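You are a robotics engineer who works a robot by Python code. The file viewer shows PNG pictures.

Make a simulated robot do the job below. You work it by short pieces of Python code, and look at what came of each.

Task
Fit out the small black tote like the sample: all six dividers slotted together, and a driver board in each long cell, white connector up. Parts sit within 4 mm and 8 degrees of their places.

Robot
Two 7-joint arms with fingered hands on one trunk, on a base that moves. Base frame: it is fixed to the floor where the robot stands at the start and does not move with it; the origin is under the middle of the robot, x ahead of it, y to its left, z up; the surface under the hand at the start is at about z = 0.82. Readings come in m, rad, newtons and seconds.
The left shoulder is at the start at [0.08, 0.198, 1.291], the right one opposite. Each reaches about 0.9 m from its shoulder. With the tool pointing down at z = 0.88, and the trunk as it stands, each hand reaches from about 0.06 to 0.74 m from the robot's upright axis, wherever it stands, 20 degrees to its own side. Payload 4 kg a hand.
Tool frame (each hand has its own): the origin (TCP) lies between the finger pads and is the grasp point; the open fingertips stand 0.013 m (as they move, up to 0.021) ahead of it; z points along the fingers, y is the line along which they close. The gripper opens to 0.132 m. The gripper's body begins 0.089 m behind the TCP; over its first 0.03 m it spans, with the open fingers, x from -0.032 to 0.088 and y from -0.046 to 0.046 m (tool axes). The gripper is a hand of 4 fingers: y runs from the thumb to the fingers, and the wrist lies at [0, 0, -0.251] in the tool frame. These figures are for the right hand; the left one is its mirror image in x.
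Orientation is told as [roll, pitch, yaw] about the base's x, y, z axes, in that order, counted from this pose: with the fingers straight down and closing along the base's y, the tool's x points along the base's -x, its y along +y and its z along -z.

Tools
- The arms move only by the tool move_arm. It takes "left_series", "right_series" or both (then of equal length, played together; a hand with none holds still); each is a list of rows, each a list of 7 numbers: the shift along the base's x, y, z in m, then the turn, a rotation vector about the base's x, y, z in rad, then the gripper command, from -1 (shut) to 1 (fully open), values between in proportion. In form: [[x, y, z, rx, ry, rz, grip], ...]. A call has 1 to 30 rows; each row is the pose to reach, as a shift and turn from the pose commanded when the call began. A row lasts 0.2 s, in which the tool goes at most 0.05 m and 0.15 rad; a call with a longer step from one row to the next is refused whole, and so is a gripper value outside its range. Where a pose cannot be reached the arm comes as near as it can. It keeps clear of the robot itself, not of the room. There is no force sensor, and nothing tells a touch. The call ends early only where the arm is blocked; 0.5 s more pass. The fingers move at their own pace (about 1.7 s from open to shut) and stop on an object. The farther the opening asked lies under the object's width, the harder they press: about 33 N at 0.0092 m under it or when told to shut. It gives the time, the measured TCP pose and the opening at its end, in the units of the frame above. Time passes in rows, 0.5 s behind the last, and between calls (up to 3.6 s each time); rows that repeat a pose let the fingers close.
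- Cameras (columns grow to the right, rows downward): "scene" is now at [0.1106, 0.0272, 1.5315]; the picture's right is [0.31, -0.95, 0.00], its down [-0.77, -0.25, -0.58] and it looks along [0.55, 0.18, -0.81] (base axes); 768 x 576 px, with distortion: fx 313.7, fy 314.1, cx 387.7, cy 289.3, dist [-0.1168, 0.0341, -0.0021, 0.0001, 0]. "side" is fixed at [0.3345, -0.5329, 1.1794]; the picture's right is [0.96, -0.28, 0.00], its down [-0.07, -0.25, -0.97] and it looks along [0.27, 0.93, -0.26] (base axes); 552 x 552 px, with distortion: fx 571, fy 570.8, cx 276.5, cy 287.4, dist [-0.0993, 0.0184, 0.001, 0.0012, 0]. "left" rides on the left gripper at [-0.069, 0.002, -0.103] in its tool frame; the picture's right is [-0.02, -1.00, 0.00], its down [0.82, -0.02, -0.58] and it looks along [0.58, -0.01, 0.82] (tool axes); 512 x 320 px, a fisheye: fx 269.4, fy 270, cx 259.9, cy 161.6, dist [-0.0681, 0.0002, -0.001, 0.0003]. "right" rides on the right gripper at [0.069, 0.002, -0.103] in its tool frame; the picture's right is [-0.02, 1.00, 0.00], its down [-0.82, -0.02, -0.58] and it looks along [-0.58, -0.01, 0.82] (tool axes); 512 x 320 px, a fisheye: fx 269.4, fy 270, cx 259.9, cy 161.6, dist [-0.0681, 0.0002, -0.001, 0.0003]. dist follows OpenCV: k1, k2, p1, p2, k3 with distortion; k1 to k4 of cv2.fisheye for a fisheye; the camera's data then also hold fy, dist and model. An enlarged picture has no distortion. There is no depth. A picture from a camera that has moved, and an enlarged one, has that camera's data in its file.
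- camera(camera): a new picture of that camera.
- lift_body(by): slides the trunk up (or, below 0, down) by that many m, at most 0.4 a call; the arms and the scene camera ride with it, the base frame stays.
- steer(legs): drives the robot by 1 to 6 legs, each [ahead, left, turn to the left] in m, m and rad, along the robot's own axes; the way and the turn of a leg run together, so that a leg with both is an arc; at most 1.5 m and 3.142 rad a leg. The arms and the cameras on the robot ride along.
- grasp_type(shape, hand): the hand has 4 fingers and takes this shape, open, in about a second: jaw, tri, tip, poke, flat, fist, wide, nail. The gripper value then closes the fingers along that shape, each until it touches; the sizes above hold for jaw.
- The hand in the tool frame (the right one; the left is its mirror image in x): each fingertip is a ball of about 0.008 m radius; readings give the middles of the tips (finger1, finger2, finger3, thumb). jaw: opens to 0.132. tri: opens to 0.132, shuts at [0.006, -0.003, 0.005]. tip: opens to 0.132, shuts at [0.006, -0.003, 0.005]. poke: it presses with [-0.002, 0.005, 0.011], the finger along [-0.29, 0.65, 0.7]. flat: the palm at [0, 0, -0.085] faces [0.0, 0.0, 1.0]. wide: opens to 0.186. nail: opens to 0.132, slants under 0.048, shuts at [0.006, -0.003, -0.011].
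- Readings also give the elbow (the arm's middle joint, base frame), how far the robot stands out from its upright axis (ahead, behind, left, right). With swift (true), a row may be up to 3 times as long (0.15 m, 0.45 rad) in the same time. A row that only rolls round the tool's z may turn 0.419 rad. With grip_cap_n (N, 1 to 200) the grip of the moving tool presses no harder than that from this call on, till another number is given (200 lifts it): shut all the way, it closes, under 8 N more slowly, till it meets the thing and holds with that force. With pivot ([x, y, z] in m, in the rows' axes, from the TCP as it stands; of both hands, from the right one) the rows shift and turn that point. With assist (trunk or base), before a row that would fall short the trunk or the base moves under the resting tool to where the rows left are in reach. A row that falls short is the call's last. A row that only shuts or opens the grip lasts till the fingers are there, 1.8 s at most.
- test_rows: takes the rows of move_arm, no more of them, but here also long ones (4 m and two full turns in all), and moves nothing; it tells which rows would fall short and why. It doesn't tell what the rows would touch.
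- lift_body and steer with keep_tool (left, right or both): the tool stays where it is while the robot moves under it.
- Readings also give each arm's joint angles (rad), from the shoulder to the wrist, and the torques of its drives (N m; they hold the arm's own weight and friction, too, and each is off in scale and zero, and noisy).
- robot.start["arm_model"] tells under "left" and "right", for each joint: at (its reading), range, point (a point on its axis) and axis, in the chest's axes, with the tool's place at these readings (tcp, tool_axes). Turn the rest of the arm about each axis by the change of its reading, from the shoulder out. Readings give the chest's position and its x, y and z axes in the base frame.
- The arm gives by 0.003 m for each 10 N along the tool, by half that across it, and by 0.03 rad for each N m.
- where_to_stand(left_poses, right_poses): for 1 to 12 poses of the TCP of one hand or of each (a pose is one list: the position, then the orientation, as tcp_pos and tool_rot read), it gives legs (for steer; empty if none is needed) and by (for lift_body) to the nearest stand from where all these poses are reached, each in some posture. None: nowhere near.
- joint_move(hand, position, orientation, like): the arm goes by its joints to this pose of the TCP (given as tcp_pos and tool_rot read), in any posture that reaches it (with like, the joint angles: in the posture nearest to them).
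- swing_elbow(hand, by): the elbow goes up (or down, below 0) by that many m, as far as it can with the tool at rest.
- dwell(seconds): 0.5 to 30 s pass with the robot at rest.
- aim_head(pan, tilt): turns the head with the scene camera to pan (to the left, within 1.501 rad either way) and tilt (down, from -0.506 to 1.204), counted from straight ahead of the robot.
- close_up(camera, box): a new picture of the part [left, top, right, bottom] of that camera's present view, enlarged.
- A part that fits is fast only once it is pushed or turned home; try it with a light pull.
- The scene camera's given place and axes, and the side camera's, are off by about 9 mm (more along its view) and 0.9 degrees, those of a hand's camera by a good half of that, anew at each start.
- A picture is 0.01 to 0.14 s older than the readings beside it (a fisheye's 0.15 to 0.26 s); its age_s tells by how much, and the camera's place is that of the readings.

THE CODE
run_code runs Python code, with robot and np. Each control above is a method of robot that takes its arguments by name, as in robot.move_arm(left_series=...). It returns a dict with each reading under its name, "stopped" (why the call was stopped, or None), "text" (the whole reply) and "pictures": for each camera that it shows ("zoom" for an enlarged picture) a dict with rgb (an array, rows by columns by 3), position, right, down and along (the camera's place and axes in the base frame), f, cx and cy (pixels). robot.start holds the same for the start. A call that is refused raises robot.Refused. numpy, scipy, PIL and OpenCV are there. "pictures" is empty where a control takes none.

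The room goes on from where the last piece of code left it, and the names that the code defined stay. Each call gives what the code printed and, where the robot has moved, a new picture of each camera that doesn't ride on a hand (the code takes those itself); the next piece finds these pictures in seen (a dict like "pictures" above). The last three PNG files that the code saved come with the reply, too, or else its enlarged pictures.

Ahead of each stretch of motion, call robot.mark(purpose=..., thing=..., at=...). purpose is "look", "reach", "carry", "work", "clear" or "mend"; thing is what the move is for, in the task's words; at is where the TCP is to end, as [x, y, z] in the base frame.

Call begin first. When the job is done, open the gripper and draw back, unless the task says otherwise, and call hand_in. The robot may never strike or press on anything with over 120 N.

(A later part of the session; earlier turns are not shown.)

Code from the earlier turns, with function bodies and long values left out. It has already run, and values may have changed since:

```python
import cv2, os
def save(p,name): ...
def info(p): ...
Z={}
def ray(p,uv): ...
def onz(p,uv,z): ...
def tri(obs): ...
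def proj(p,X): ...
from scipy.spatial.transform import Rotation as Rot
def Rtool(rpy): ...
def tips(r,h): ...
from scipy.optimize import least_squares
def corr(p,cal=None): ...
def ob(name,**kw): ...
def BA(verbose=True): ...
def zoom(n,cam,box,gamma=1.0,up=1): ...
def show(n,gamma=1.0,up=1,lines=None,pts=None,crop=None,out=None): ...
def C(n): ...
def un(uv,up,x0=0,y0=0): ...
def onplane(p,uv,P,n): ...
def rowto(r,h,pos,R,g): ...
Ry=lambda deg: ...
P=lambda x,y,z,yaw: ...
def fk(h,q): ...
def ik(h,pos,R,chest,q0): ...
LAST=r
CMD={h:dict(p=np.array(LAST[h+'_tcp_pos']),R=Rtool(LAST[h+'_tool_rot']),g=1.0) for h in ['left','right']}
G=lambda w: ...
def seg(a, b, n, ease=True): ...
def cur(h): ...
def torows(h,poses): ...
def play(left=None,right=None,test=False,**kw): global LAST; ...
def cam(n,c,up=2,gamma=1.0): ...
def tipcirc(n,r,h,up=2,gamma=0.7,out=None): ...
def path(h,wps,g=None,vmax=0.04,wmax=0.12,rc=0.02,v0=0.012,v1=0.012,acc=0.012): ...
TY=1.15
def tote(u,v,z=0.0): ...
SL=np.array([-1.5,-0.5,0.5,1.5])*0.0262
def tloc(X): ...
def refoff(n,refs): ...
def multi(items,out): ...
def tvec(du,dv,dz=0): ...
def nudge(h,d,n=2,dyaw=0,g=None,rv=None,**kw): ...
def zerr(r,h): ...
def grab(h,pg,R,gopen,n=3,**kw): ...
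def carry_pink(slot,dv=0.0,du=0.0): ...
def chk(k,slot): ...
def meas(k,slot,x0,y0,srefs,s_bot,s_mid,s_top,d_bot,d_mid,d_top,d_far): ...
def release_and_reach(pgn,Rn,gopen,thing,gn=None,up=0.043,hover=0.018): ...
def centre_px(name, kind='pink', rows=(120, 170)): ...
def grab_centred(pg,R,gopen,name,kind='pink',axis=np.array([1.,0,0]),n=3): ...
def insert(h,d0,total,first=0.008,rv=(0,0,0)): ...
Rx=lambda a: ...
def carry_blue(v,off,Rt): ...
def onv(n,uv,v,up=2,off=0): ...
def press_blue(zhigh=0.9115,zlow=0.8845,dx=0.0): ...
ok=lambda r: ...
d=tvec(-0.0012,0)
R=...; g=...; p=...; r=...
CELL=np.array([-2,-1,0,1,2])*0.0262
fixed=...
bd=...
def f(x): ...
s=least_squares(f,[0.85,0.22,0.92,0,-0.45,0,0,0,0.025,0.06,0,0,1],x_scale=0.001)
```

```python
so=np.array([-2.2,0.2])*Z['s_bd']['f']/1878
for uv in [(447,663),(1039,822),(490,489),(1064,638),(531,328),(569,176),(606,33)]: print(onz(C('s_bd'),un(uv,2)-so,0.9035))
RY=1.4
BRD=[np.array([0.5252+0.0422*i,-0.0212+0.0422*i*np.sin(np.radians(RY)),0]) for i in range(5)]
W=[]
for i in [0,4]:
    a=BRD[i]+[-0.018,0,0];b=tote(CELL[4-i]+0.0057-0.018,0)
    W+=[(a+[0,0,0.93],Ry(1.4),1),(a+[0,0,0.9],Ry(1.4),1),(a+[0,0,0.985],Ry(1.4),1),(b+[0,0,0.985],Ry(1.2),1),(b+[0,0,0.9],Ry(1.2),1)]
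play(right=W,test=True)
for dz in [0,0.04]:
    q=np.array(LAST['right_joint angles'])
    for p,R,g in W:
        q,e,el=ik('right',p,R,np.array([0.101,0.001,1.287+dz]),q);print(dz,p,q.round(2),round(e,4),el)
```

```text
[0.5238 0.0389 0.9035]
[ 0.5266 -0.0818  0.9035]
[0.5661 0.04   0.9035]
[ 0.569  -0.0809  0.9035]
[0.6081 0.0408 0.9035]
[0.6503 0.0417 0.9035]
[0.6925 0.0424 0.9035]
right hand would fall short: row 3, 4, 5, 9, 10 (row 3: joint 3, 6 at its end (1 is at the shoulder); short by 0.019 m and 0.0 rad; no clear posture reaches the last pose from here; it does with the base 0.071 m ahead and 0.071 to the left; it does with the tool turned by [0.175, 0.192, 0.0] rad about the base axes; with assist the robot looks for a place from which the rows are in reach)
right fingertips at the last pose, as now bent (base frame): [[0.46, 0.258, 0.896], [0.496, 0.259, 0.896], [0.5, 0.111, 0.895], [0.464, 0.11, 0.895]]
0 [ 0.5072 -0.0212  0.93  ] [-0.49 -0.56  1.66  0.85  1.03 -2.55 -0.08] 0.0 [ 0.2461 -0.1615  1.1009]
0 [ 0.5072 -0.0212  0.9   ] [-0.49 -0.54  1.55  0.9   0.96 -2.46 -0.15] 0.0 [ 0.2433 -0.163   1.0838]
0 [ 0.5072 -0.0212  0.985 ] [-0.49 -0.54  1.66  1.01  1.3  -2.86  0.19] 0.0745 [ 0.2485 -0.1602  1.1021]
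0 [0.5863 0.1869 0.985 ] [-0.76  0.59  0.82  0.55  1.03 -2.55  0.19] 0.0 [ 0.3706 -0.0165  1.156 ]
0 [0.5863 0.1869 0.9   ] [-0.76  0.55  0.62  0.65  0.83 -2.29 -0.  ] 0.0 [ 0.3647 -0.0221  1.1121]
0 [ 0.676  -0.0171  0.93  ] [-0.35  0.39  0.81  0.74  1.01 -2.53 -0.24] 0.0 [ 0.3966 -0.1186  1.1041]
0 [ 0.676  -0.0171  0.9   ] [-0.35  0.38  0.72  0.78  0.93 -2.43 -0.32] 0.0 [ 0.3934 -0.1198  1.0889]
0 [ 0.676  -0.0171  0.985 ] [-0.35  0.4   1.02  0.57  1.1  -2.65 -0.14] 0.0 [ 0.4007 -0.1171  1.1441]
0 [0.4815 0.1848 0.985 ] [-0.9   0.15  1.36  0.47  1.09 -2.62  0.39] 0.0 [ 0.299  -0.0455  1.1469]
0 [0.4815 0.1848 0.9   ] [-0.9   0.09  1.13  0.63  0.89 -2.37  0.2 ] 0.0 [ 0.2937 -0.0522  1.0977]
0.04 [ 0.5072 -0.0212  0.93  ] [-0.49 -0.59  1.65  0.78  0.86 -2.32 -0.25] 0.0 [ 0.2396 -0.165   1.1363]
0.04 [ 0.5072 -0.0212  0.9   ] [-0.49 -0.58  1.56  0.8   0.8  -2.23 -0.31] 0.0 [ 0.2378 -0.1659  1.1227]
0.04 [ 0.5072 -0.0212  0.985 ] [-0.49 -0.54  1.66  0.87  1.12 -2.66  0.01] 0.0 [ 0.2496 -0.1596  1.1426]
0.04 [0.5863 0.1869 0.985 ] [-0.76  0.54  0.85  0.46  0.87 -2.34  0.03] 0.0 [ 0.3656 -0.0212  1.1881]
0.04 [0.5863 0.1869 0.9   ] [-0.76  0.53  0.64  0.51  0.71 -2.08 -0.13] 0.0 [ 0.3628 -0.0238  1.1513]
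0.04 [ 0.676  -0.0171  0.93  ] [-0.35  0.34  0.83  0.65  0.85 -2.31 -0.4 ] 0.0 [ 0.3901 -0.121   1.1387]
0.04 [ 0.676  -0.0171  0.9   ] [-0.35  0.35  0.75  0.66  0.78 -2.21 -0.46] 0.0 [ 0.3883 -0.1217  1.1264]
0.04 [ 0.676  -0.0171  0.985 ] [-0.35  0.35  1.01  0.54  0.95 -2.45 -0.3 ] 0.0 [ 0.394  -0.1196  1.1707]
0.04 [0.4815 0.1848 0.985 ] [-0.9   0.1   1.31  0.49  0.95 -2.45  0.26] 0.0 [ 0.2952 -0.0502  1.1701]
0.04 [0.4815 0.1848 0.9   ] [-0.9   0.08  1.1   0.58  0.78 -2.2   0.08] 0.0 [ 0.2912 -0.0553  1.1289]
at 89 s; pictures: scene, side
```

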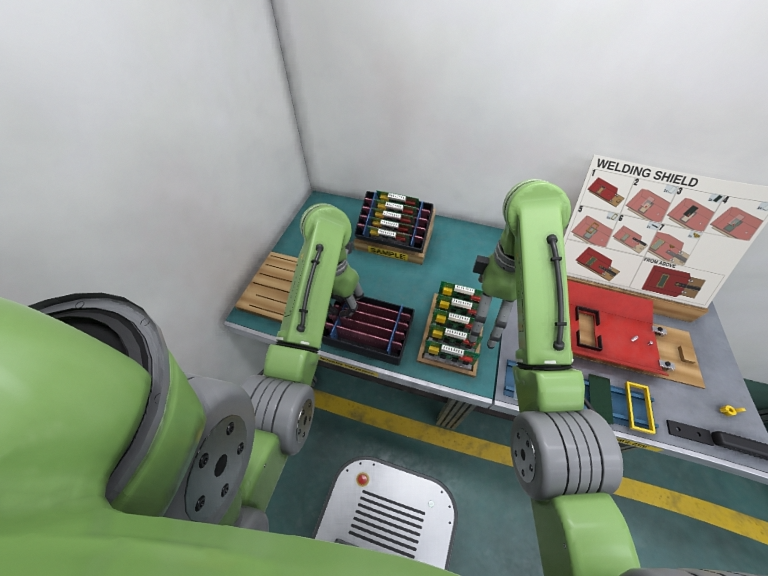

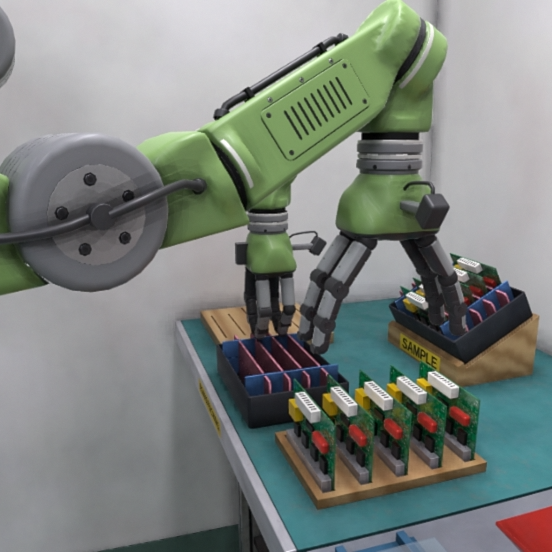

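```python
robot.mark(purpose='clear',thing='blue divider',at=[0.53,0.43,0.98])
pre=LAST
r=robot.lift_body(by=0.05);LAST=r;print(r['text'])
for h in CMD: CMD[h]['p']=CMD[h]['p']+[0,0,0.05]
print({h:(np.array(r[h+'_tcp_pos'])-CMD[h]['p']) for h in CMD})
hb=BRD[0]+tvec(-0.018,0)+[0.002,-0.0005,0.927]
L=path('left',[(np.array([0.53,0.43,0.98]),Ry(1),1.0)],vmax=0.025)
R_=seg(cur('right'),(hb,Ry(RY),1.0),14)
play(L,R_,test=True)
```

```text
t: 90.0
left_tcp_pos: [0.5532, 0.2548, 0.9418]
left_tool_rot: [0.002, -0.001, 0.014]
left_opening: 0.0097
left_shape: jaw
left_fingertips: [[-0.0178, 0.0122, 0.0048], [0.0174, 0.0119, 0.0049], [0.0177, -0.0114, 0.0047], [-0.0182, -0.0116, 0.0057]]
left_joint angles: [0.148, -0.504, 1.468, 0.962, 0.974, -2.489, 2.412]
left_joint torques: [0.02, 7.1, 13.31, 5.85, 0.13, -0.04, 0.07]
left_elbow: [0.2545, 0.2087, 1.1223]
right_tcp_pos: [0.5844, -0.0596, 1.0446]
right_tool_rot: [0.001, 0.001, 1.596]
right_opening: 0.1318
right_shape: jaw
right_fingertips: [[0.0179, 0.074, 0.0053], [-0.0188, 0.0735, 0.0052], [-0.0179, -0.0743, 0.0054], [0.0195, -0.0737, 0.0044]]
right_joint angles: [-0.326, -0.197, 1.649, 0.606, 1.281, -2.845, -1.56]
right_joint torques: [0.21, 8.94, 14.54, 5.24, -0.25, 0.02, -0.22]
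right_elbow: [0.3086, -0.1538, 1.1874]
trunk travel left (down, up): [-0.75, 0.09]
robot x, y, heading: [0.0937, -0.0, -0.0]
stands out: [0.568, 0.275, 0.314, 0.283]
chest position: [0.1017, 0.0006, 1.3349]
chest axes: [[1.0, 0.0018, -0.0018], [-0.0018, 1.0, -0.0004], [0.0018, 0.0004, 1.0]]
head pan, tilt: [0.318, 0.944]
{'left': array([-0.0017, -0.0021,  0.0019]), 'right': array([-0.0006,  0.0004, -0.0004])}
every row is in reach
left fingertips at the last pose, as now bent (base frame): [[0.545, 0.441, 0.977], [0.509, 0.44, 0.977], [0.51, 0.416, 0.977], [0.546, 0.417, 0.977]]
right fingertips at the last pose, as now bent (base frame): [[0.487, 0.051, 0.922], [0.523, 0.052, 0.922], [0.527, -0.096, 0.922], [0.491, -0.097, 0.922]]
at 90 s; pictures: scene, side
```

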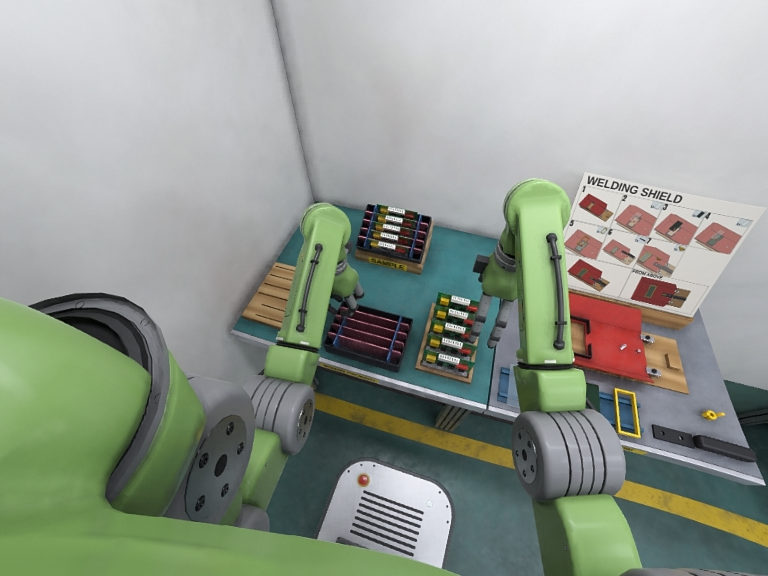

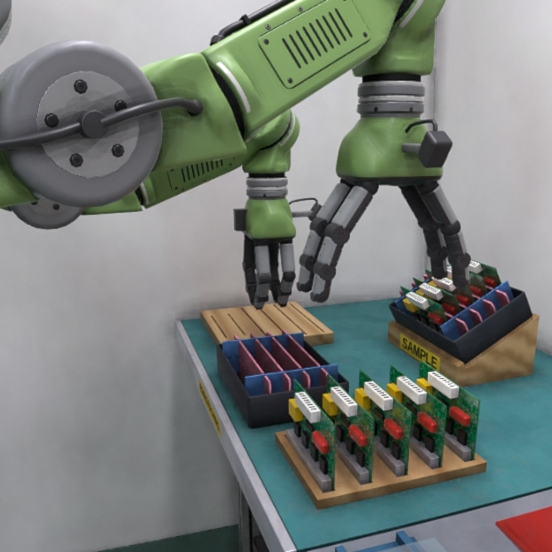

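```python
hb=BRD[0]+tvec(-0.018,0)+[0.001,-0.0005,0.927]
robot.mark(purpose='reach',thing='driver board',at=[float(hb[0]),float(hb[1]),0.899])
R_=seg(cur('right'),(hb,Ry(RY),1.0),14)
r=play(L,R_);ST40=r
zoom('s_40','scene',[395,280,505,385],gamma=0.8);show('s_40',up=2,gamma=0.8,lines=tipcirc('s_40',r,'right'))
zoom('d_40','side',[245,335,365,455]);show('d_40',up=2,gamma=0.8,lines=tipcirc('d_40',r,'right'))
cam('r40','right')
```

```text
left tcp [0.5279, 0.4299, 0.9825] rot [0.001, -0.001, 0.016] err mm [-2.1 -0.1  2.5] mrad [ 1.  -1.  -1.5] open 0.1318 
  tips [[-0.018, 0.0734, 0.0052], [0.0179, 0.0745, 0.0046], [0.0176, -0.0749, 0.0056], [-0.0182, -0.0737, 0.0044]] 
  q [0.583, -0.283, 1.497, 0.77, 1.082, -2.621, 2.084] tq [0.26, 10.19, 13.42, 5.91, 0.07, 0.02, 0.07]
right tcp [0.5056, -0.0221, 0.9279] rot [-0.003, -0.001, 0.024] err mm [-2.6 -0.   0.9] mrad [-3.  -1.1 -0.4] open 0.1318 
  tips [[0.0179, 0.074, 0.0053], [-0.0188, 0.0735, 0.0052], [-0.0179, -0.0743, 0.0054], [0.0195, -0.0737, 0.0044]] 
  q [-0.492, -0.632, 1.681, 0.756, 0.817, -2.267, -0.281] tq [0.47, 5.24, 13.83, 5.44, -0.2, -0.03, -0.21]
t 93.2 stopped None chest [0.1002, 0.0021, 1.3305] pics []
at 93 s; pictures: scene, side, s_40.png, d_40.png, r40.png
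```

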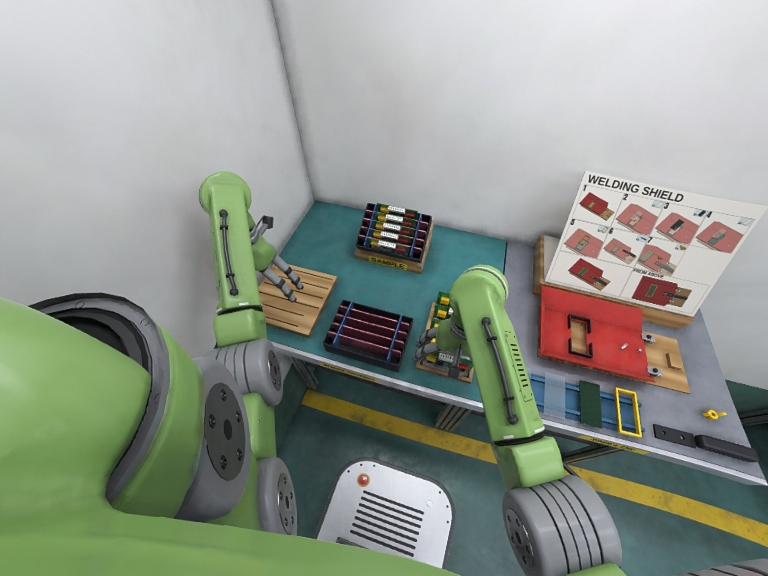

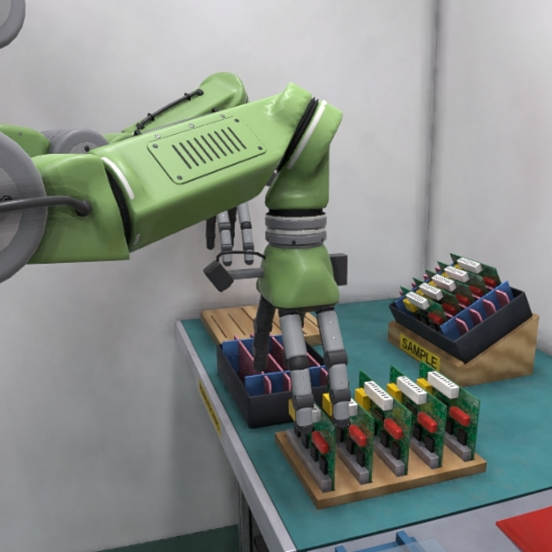

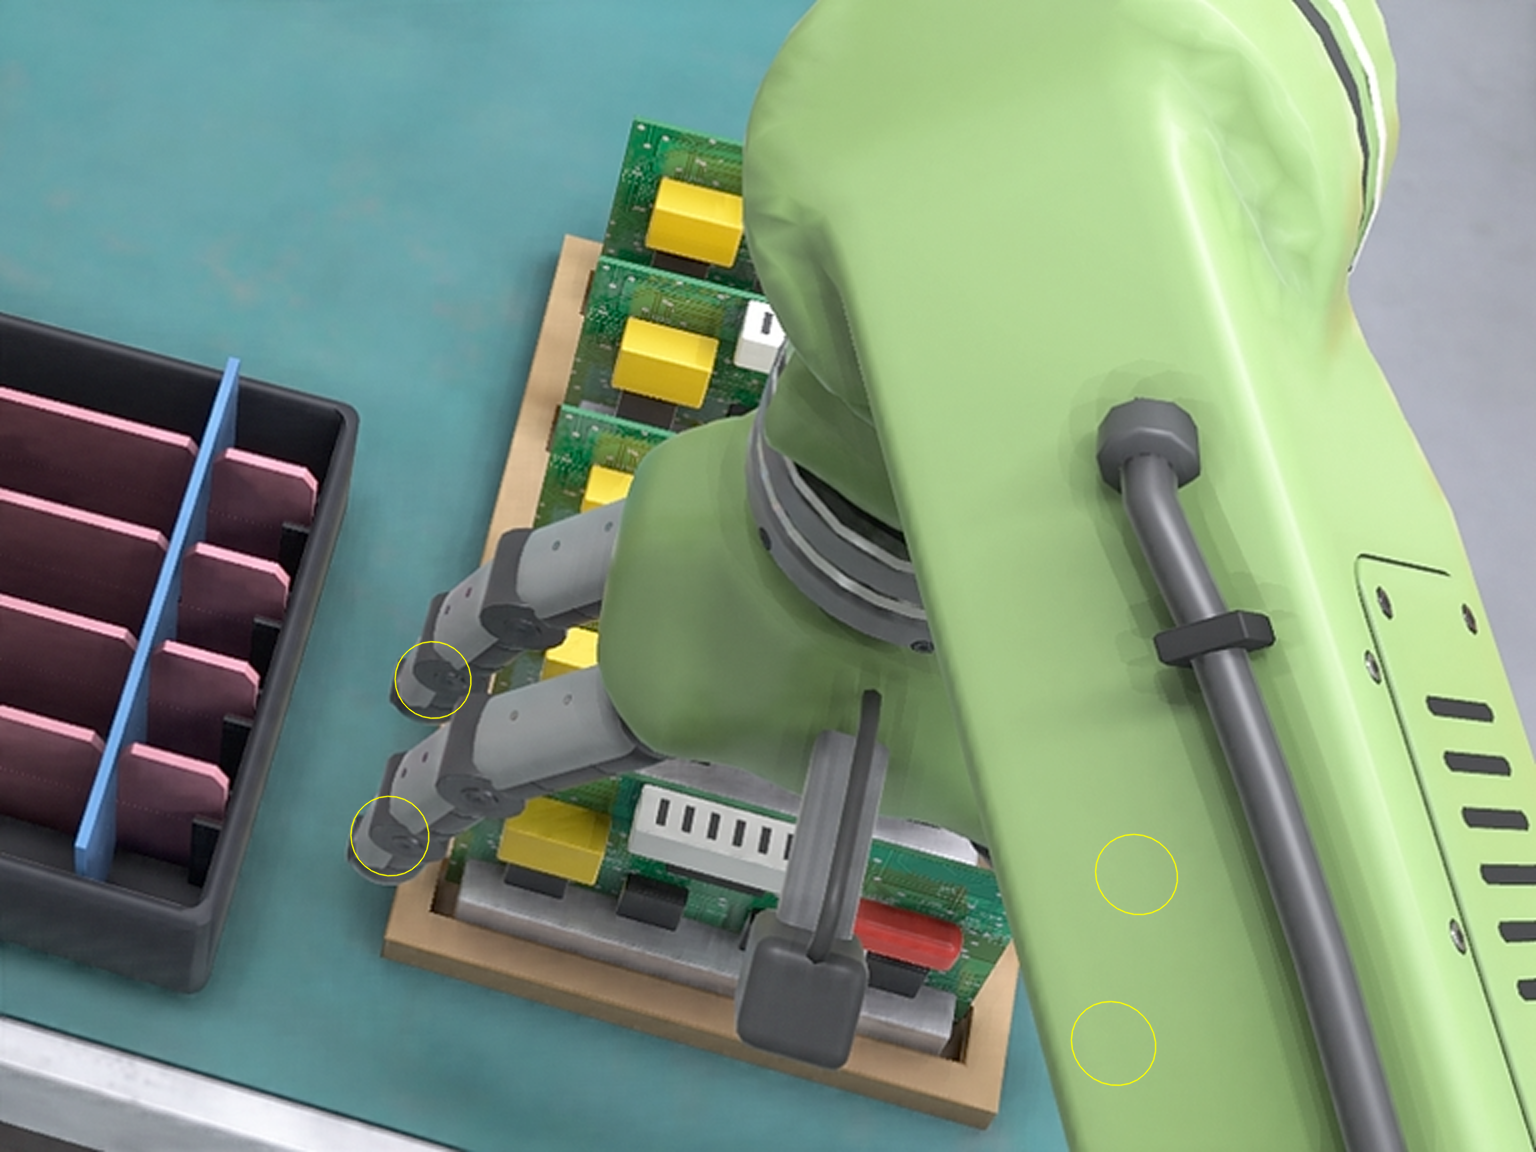

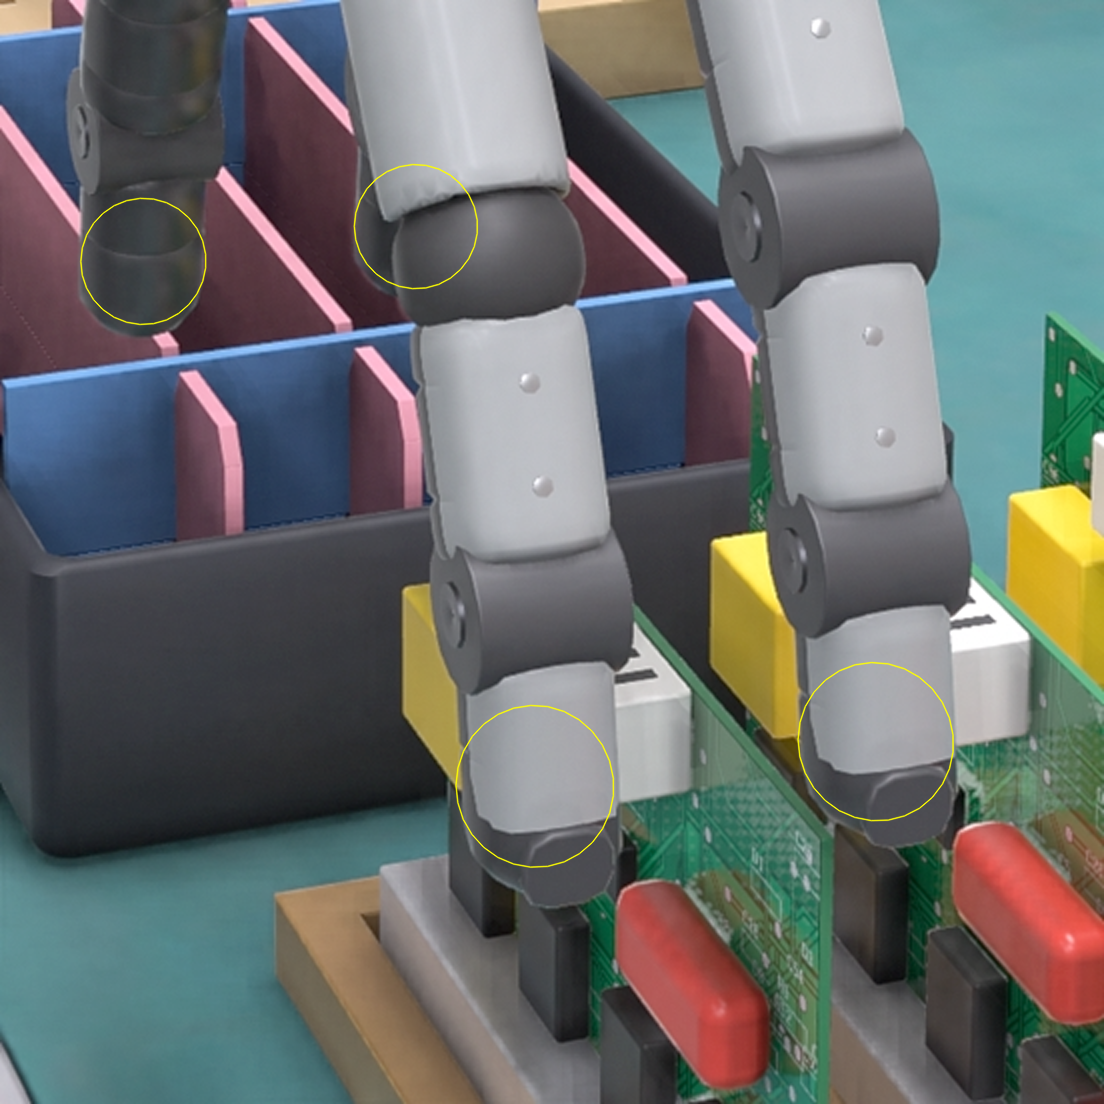

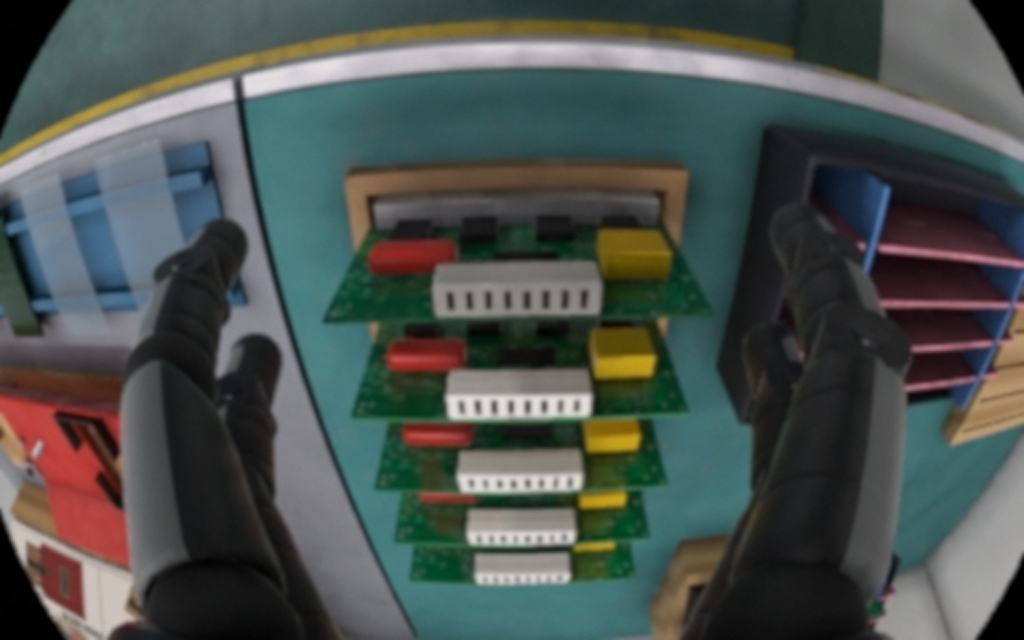

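```python
pg=cur('right')[0]+[0.0012,0.001,-0.027];Rb=Ry(RY)
r=play(right=seg(cur('right'),(pg,Rb,1.0),4));ST41=r
zoom('d_41','side',[245,345,365,465]);show('d_41',up=2,gamma=0.8,lines=tipcirc('d_41',r,'right'))
zoom('r41z','right',[90,90,430,260],up=2,gamma=0.7)
print(tips(r,'right'))
```

```text
right tcp [0.5084, -0.0204, 0.9011] rot [-0.001, -0.001, 0.026] err mm [-1.   0.7  1.1] mrad [-1.  -1.   1.6] open 0.1318 
  tips [[0.0179, 0.074, 0.0053], [-0.0188, 0.0735, 0.0052], [-0.0179, -0.0743, 0.0054], [0.0195, -0.0737, 0.0044]] 
  q [-0.494, -0.595, 1.581, 0.785, 0.784, -2.215, -0.312] tq [0.19, 4.77, 14.03, 6.47, -0.37, 0.05, -0.23]
t 94.3 stopped None chest [0.1006, 0.0005, 1.3292] pics []
[[ 0.4886  0.0531  0.8957]
 [ 0.5253  0.0536  0.8958]
 [ 0.5282 -0.0942  0.8958]
 [ 0.4908 -0.0946  0.8968]]
at 94 s; pictures: scene, side, d_41.png, r41z.png
```

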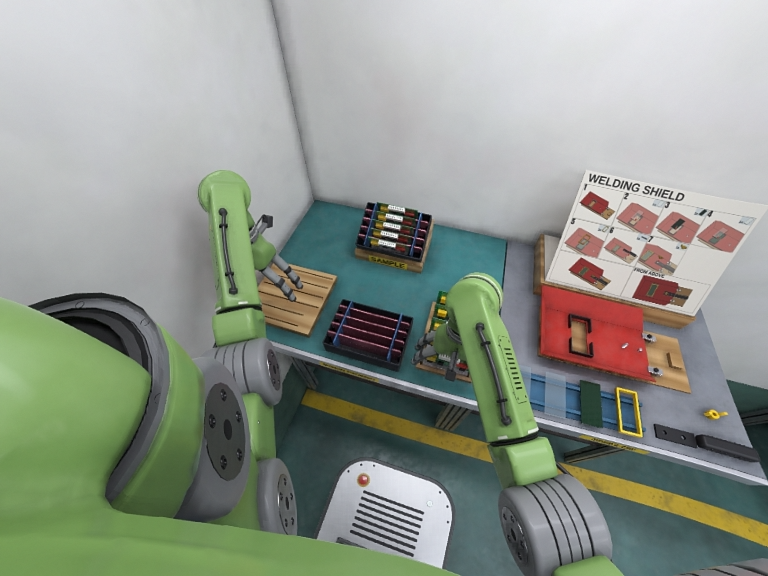

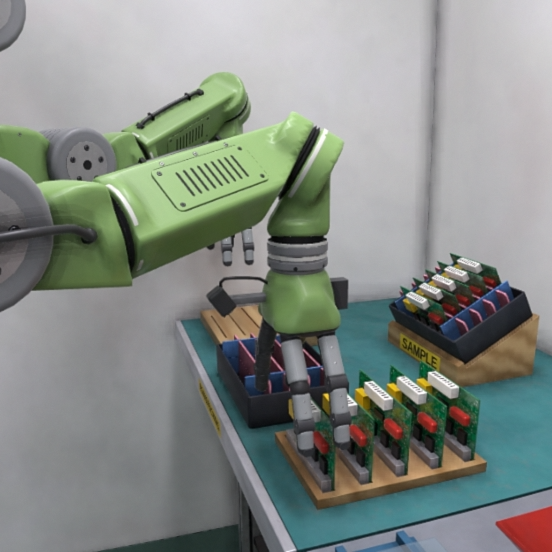

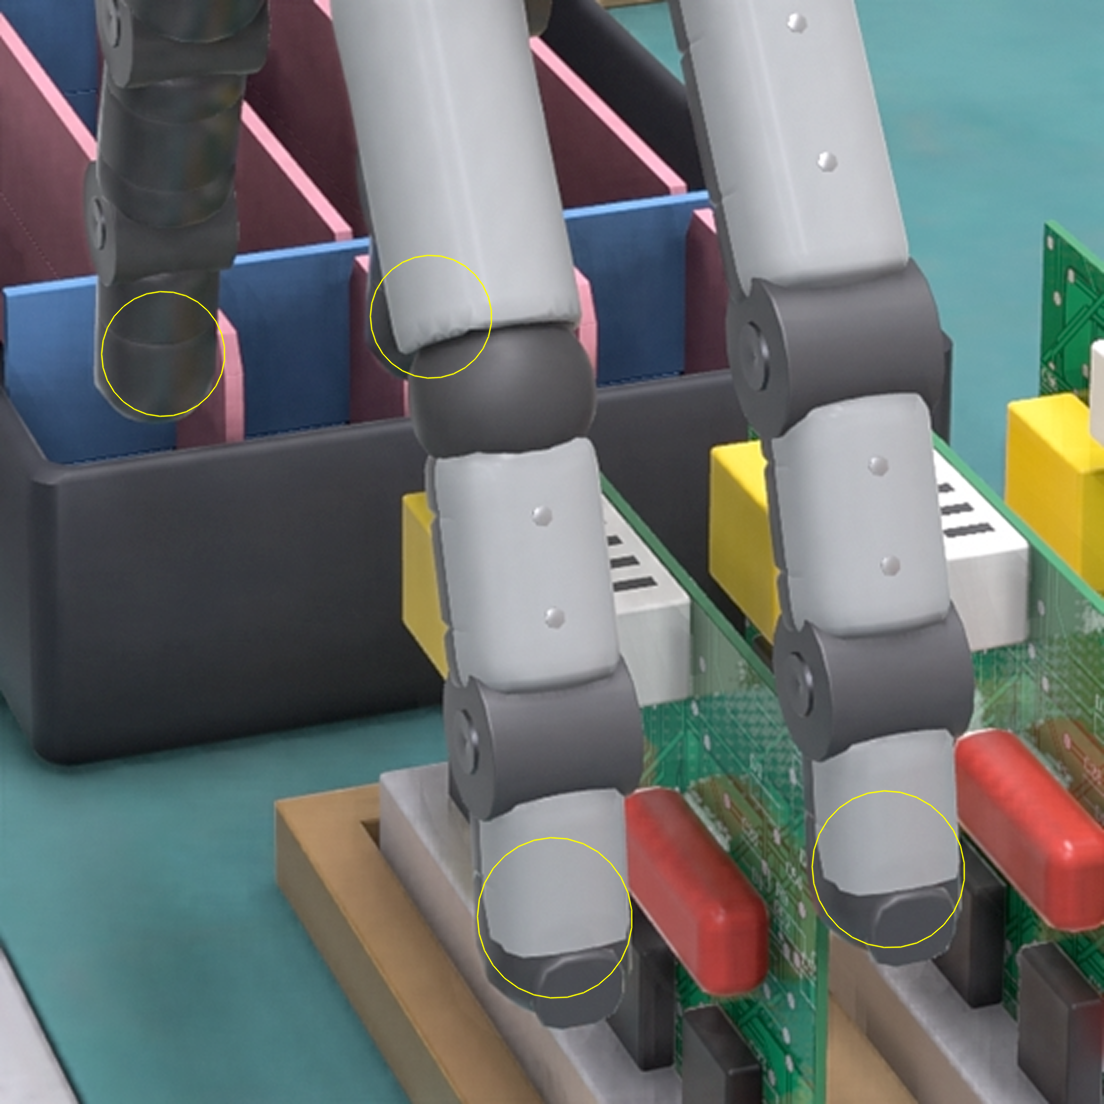

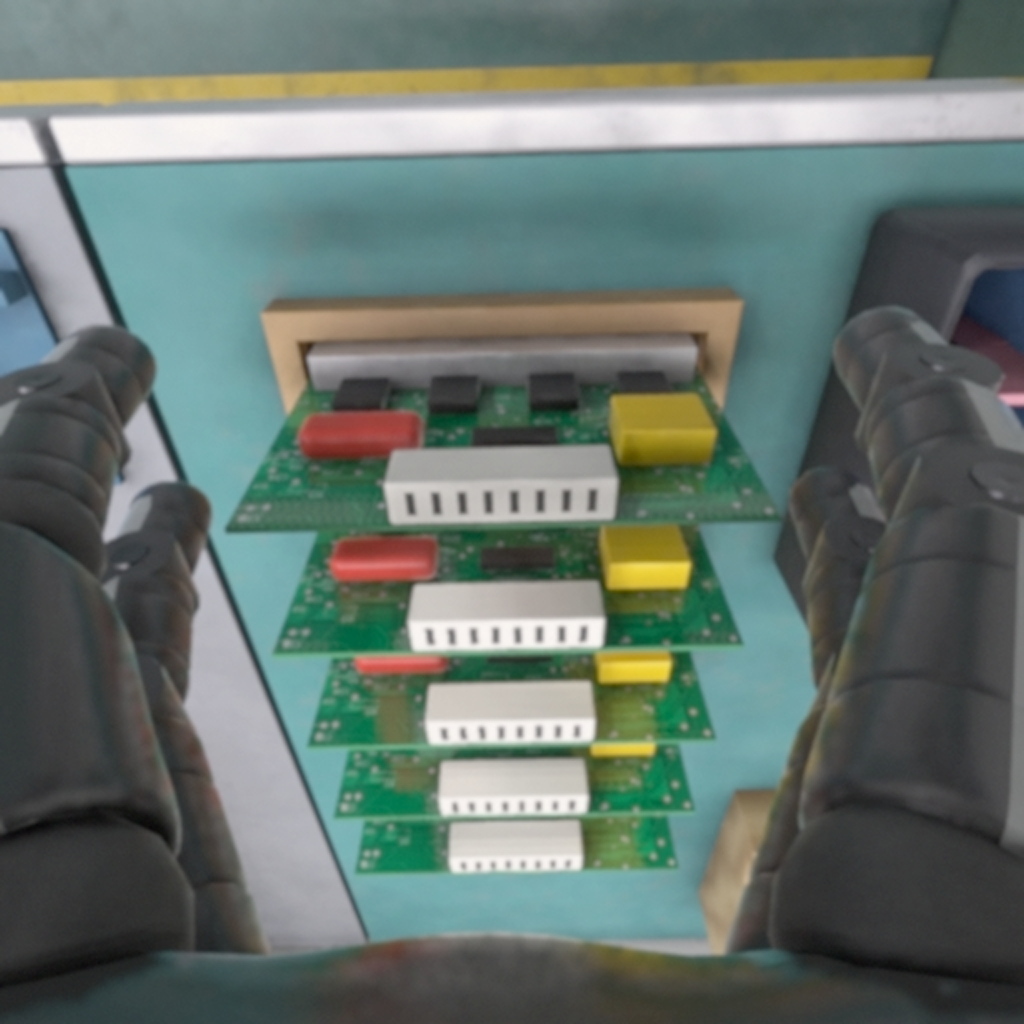

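```python
pg=cur('right')[0]+[-0.001,0.0003,0];GB=G(0.1125)
r=play(right=[(pg,Rb,1.0),(pg,Rb,GB)])
zoom('r42z','right',[90,90,430,260],up=2,gamma=0.7)
robot.mark(purpose='carry',thing='driver board',at=[float(v) for v in tote(CELL[4]+0.0057-0.018,0,0.9)])
if r['right_opening']>0.114 or True:
    r=play(right=[(pg+[0,0,0.004],Rb,GB),(pg+[0,0,0.012],Rb,GB)])
zoom('r43z','right',[90,90,430,260],up=2,gamma=0.7);zoom('d_43','side',[245,375,365,495],up=2,gamma=0.8)
```

```text
right tcp [0.5078, -0.02, 0.9009] rot [-0.001, -0.001, 0.026] err mm [-0.6  0.8  0.9] mrad [-1.  -1.   1.6] open 0.1124 
  tips [[0.0178, 0.0636, 0.0056], [-0.0177, 0.0662, 0.004], [-0.0178, -0.0656, 0.0036], [0.0174, -0.0652, 0.0059]] 
  q [-0.496, -0.579, 1.534, 0.84, 0.806, -2.25, -0.291] tq [0.3, 5.09, 14.28, 6.88, -0.23, 0.08, -0.24]
t 96.8 stopped None chest [0.1007, 0.0005, 1.3292] pics []
right tcp [0.5077, -0.0224, 0.9138] rot [-0.001, -0.001, 0.026] err mm [-0.7 -1.6  1.8] mrad [-1.  -1.   1.6] open 0.1133 
  tips [[0.0178, 0.0636, 0.0056], [-0.0185, 0.0658, 0.0054], [-0.0179, -0.0656, 0.0043], [0.0174, -0.0652, 0.0059]] 
  q [-0.492, -0.593, 1.578, 0.833, 0.831, -2.286, -0.271] tq [0.52, 6.17, 14.02, 6.62, -0.25, 0.01, -0.23]
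t 97.6 stopped None chest [0.1006, 0.0005, 1.3292] pics []
at 98 s; pictures: scene, side, r42z.png, r43z.png, d_43.png
```

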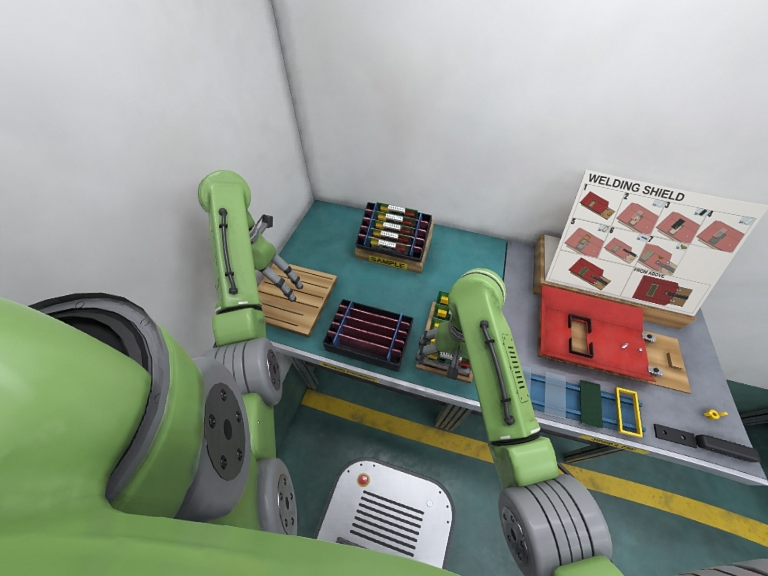

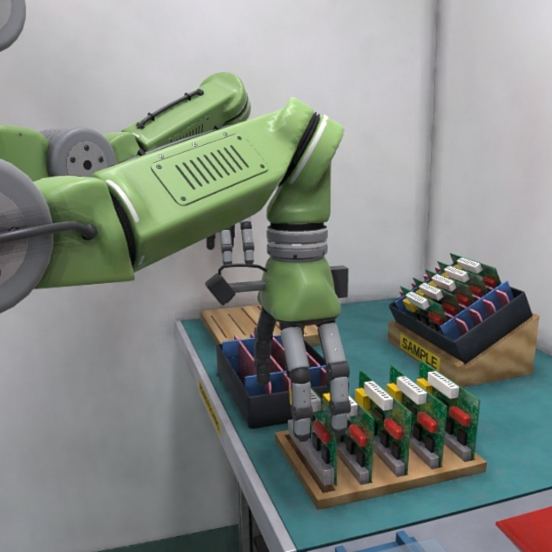

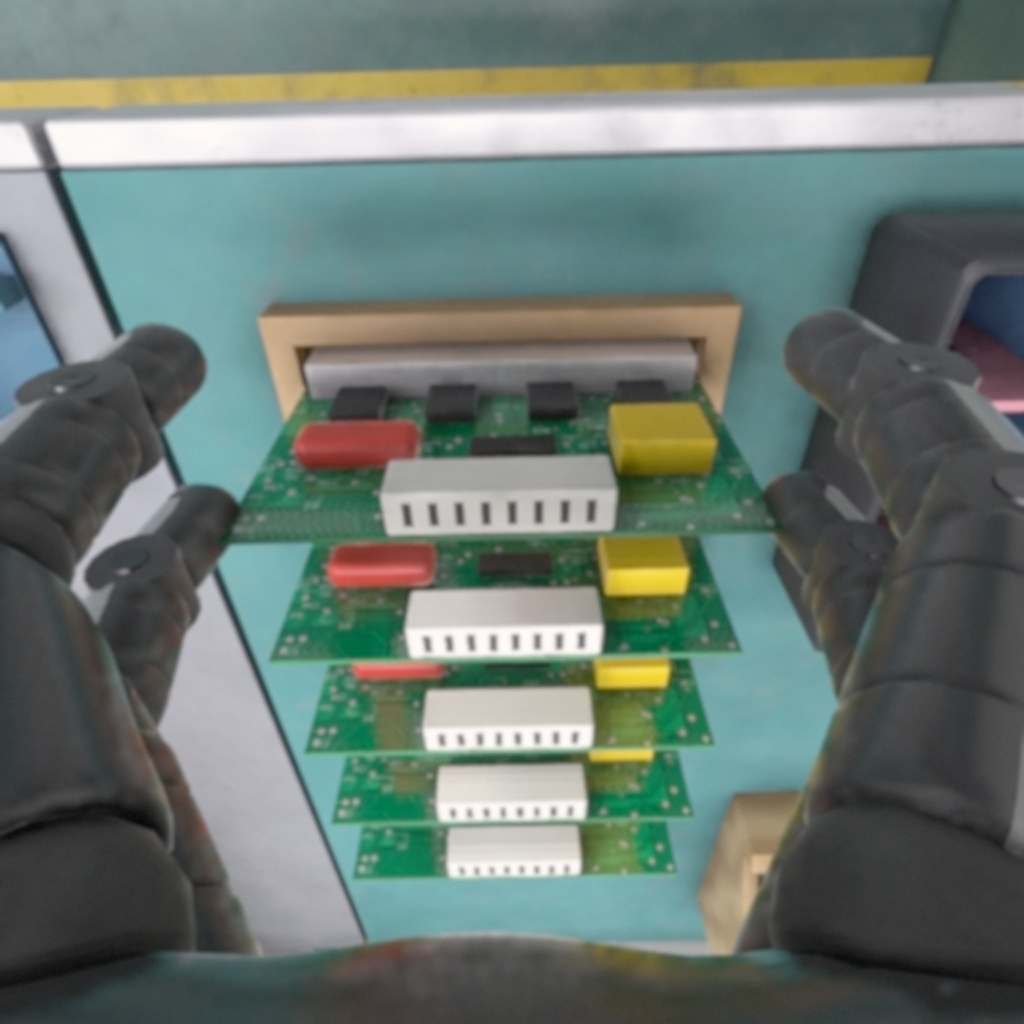

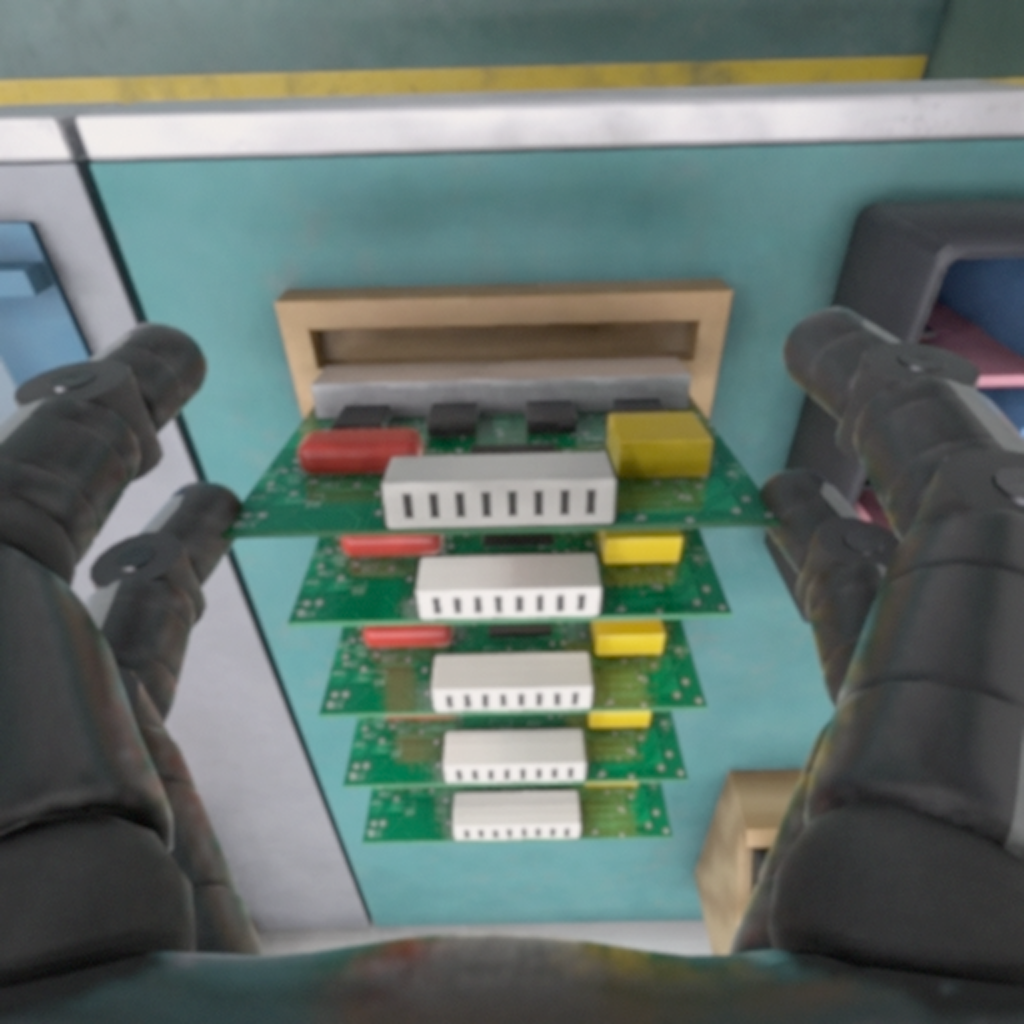

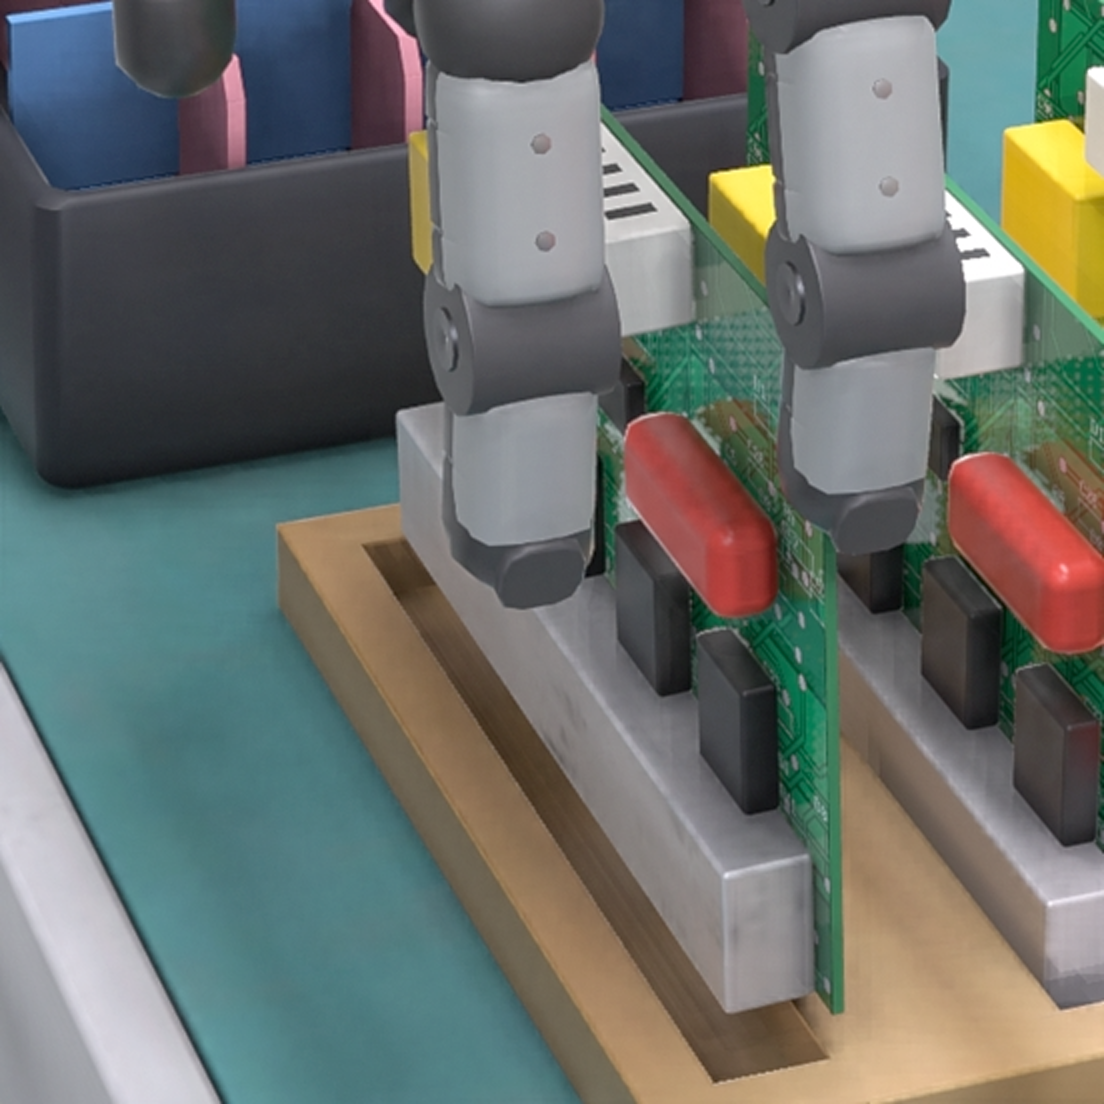

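```python
for k in range(6): rr=robot.camera(camera='side')
print(rr.get('t'),rr['text'][:200])
zoom('d_44','side',[245,375,365,495],up=2,gamma=0.8)
a=Z['d_43']['rgb'].astype(np.float32).mean(2);b=Z['d_44']['rgb'].astype(np.float32).mean(2)
print('shift px bottom',cv2.phaseCorrelate(a[400:500,345:415].copy(),b[400:500,345:415].copy()),'top',cv2.phaseCorrelate(a[80:160,310:350].copy(),b[80:160,310:350].copy()))
nb=np.array([-np.sin(np.radians(RY)),np.cos(np.radians(RY)),0])
for uv in [(838,1012),(830,560),(808,995),(728,1012),(726,875)]: print(uv,onplane(C('d_43'),un(uv,2),[0.5266,-0.0818 if uv[0]>820 else -0.0772,0.9],nb))
```

```text
None taken
shift px bottom ((-0.008508389872339706, -0.03605980321017199), 0.9992641435729133) top ((-0.01375119500956501, 0.0010147127625543817), 1.009626954495907)
(838, 1012) [ 0.5293 -0.0817  0.8362]
(830, 560) [ 0.5271 -0.0818  0.8929]
(808, 995) [ 0.5276 -0.0772  0.8358]
(728, 1012) [ 0.5179 -0.0774  0.8357]
(726, 875) [ 0.5173 -0.0774  0.8532]
at 98 s; pictures: d_44.png
```

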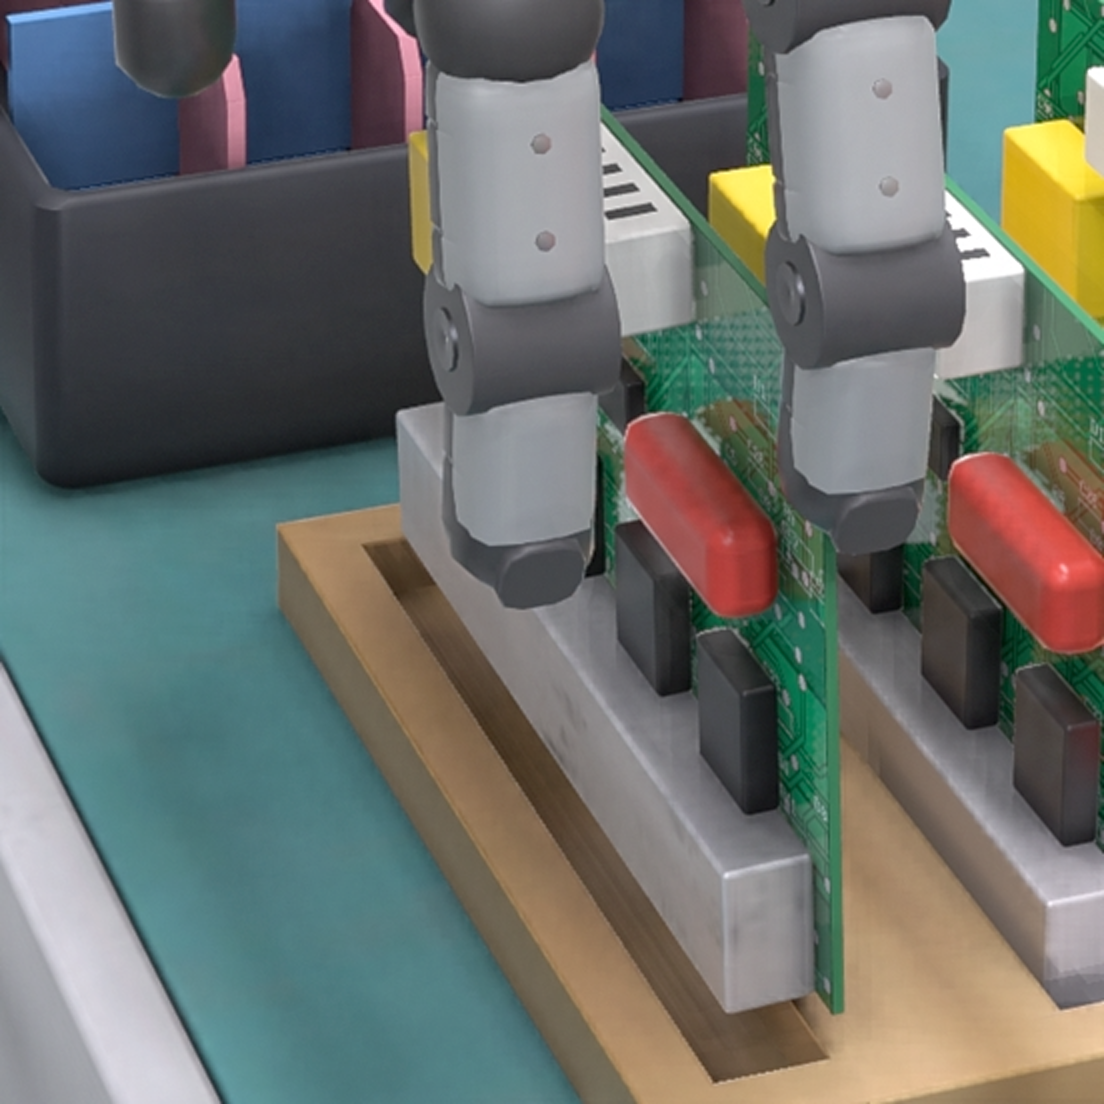

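```python
def btarget(c,z,du=0.0,dv=0.0): return tote(CELL[c]+0.0057-0.0178-0.0027+0.001+du,dv,z)
Rt=Ry(TY);p,R,g=cur('right');tg=btarget(4,0.958)
L=path('right',[(np.array([p[0],p[1],0.992]),R),(np.array([tg[0],tg[1],0.992]),Rt),(tg,Rt)],rc=0.025,v0=0.008,v1=0.006,vmax=0.03,acc=0.008)
print([np.round(l[0],3).tolist() for l in L])
r=play(right=L);ST45=r
def bchk(k):
    zoom(f's_{k}','scene',[315,280,425,380],gamma=0.7,up=2);zoom(f'd_{k}','side',[225,300,350,425],up=2,gamma=0.7);zoom(f'r{k}z','right',[90,60,430,260],up=2,gamma=0.7)
bchk(45)
```

```text
[[0.508, -0.021, 0.924], [0.508, -0.021, 0.943], [0.508, -0.021, 0.97], [0.515, -0.004, 0.991], [0.525, 0.024, 0.992], [0.535, 0.051, 0.992], [0.545, 0.079, 0.992], [0.555, 0.107, 0.992], [0.566, 0.134, 0.992], [0.576, 0.162, 0.992], [0.584, 0.184, 0.985], [0.585, 0.187, 0.968], [0.585, 0.187, 0.958]]
right tcp [0.5836, 0.1888, 0.9574] rot [-0.001, -0.001, 0.026] err mm [-1.2  1.9 -0.6] mrad [-1.  -1.   5.9] open 0.1132 
  tips [[0.0178, 0.0636, 0.0056], [-0.018, 0.0657, 0.0048], [-0.0189, -0.0647, 0.0051], [0.0174, -0.0652, 0.0059]] 
  q [-0.761, 0.49, 0.873, 0.424, 0.799, -2.238, -0.033] tq [0.02, 14.39, 14.73, 6.65, -0.33, 0.06, -0.2]
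t 100.9 stopped None chest [0.1013, 0.0029, 1.3285] pics []
at 102 s; pictures: scene, side, s_45.png, d_45.png, r45z.png
```

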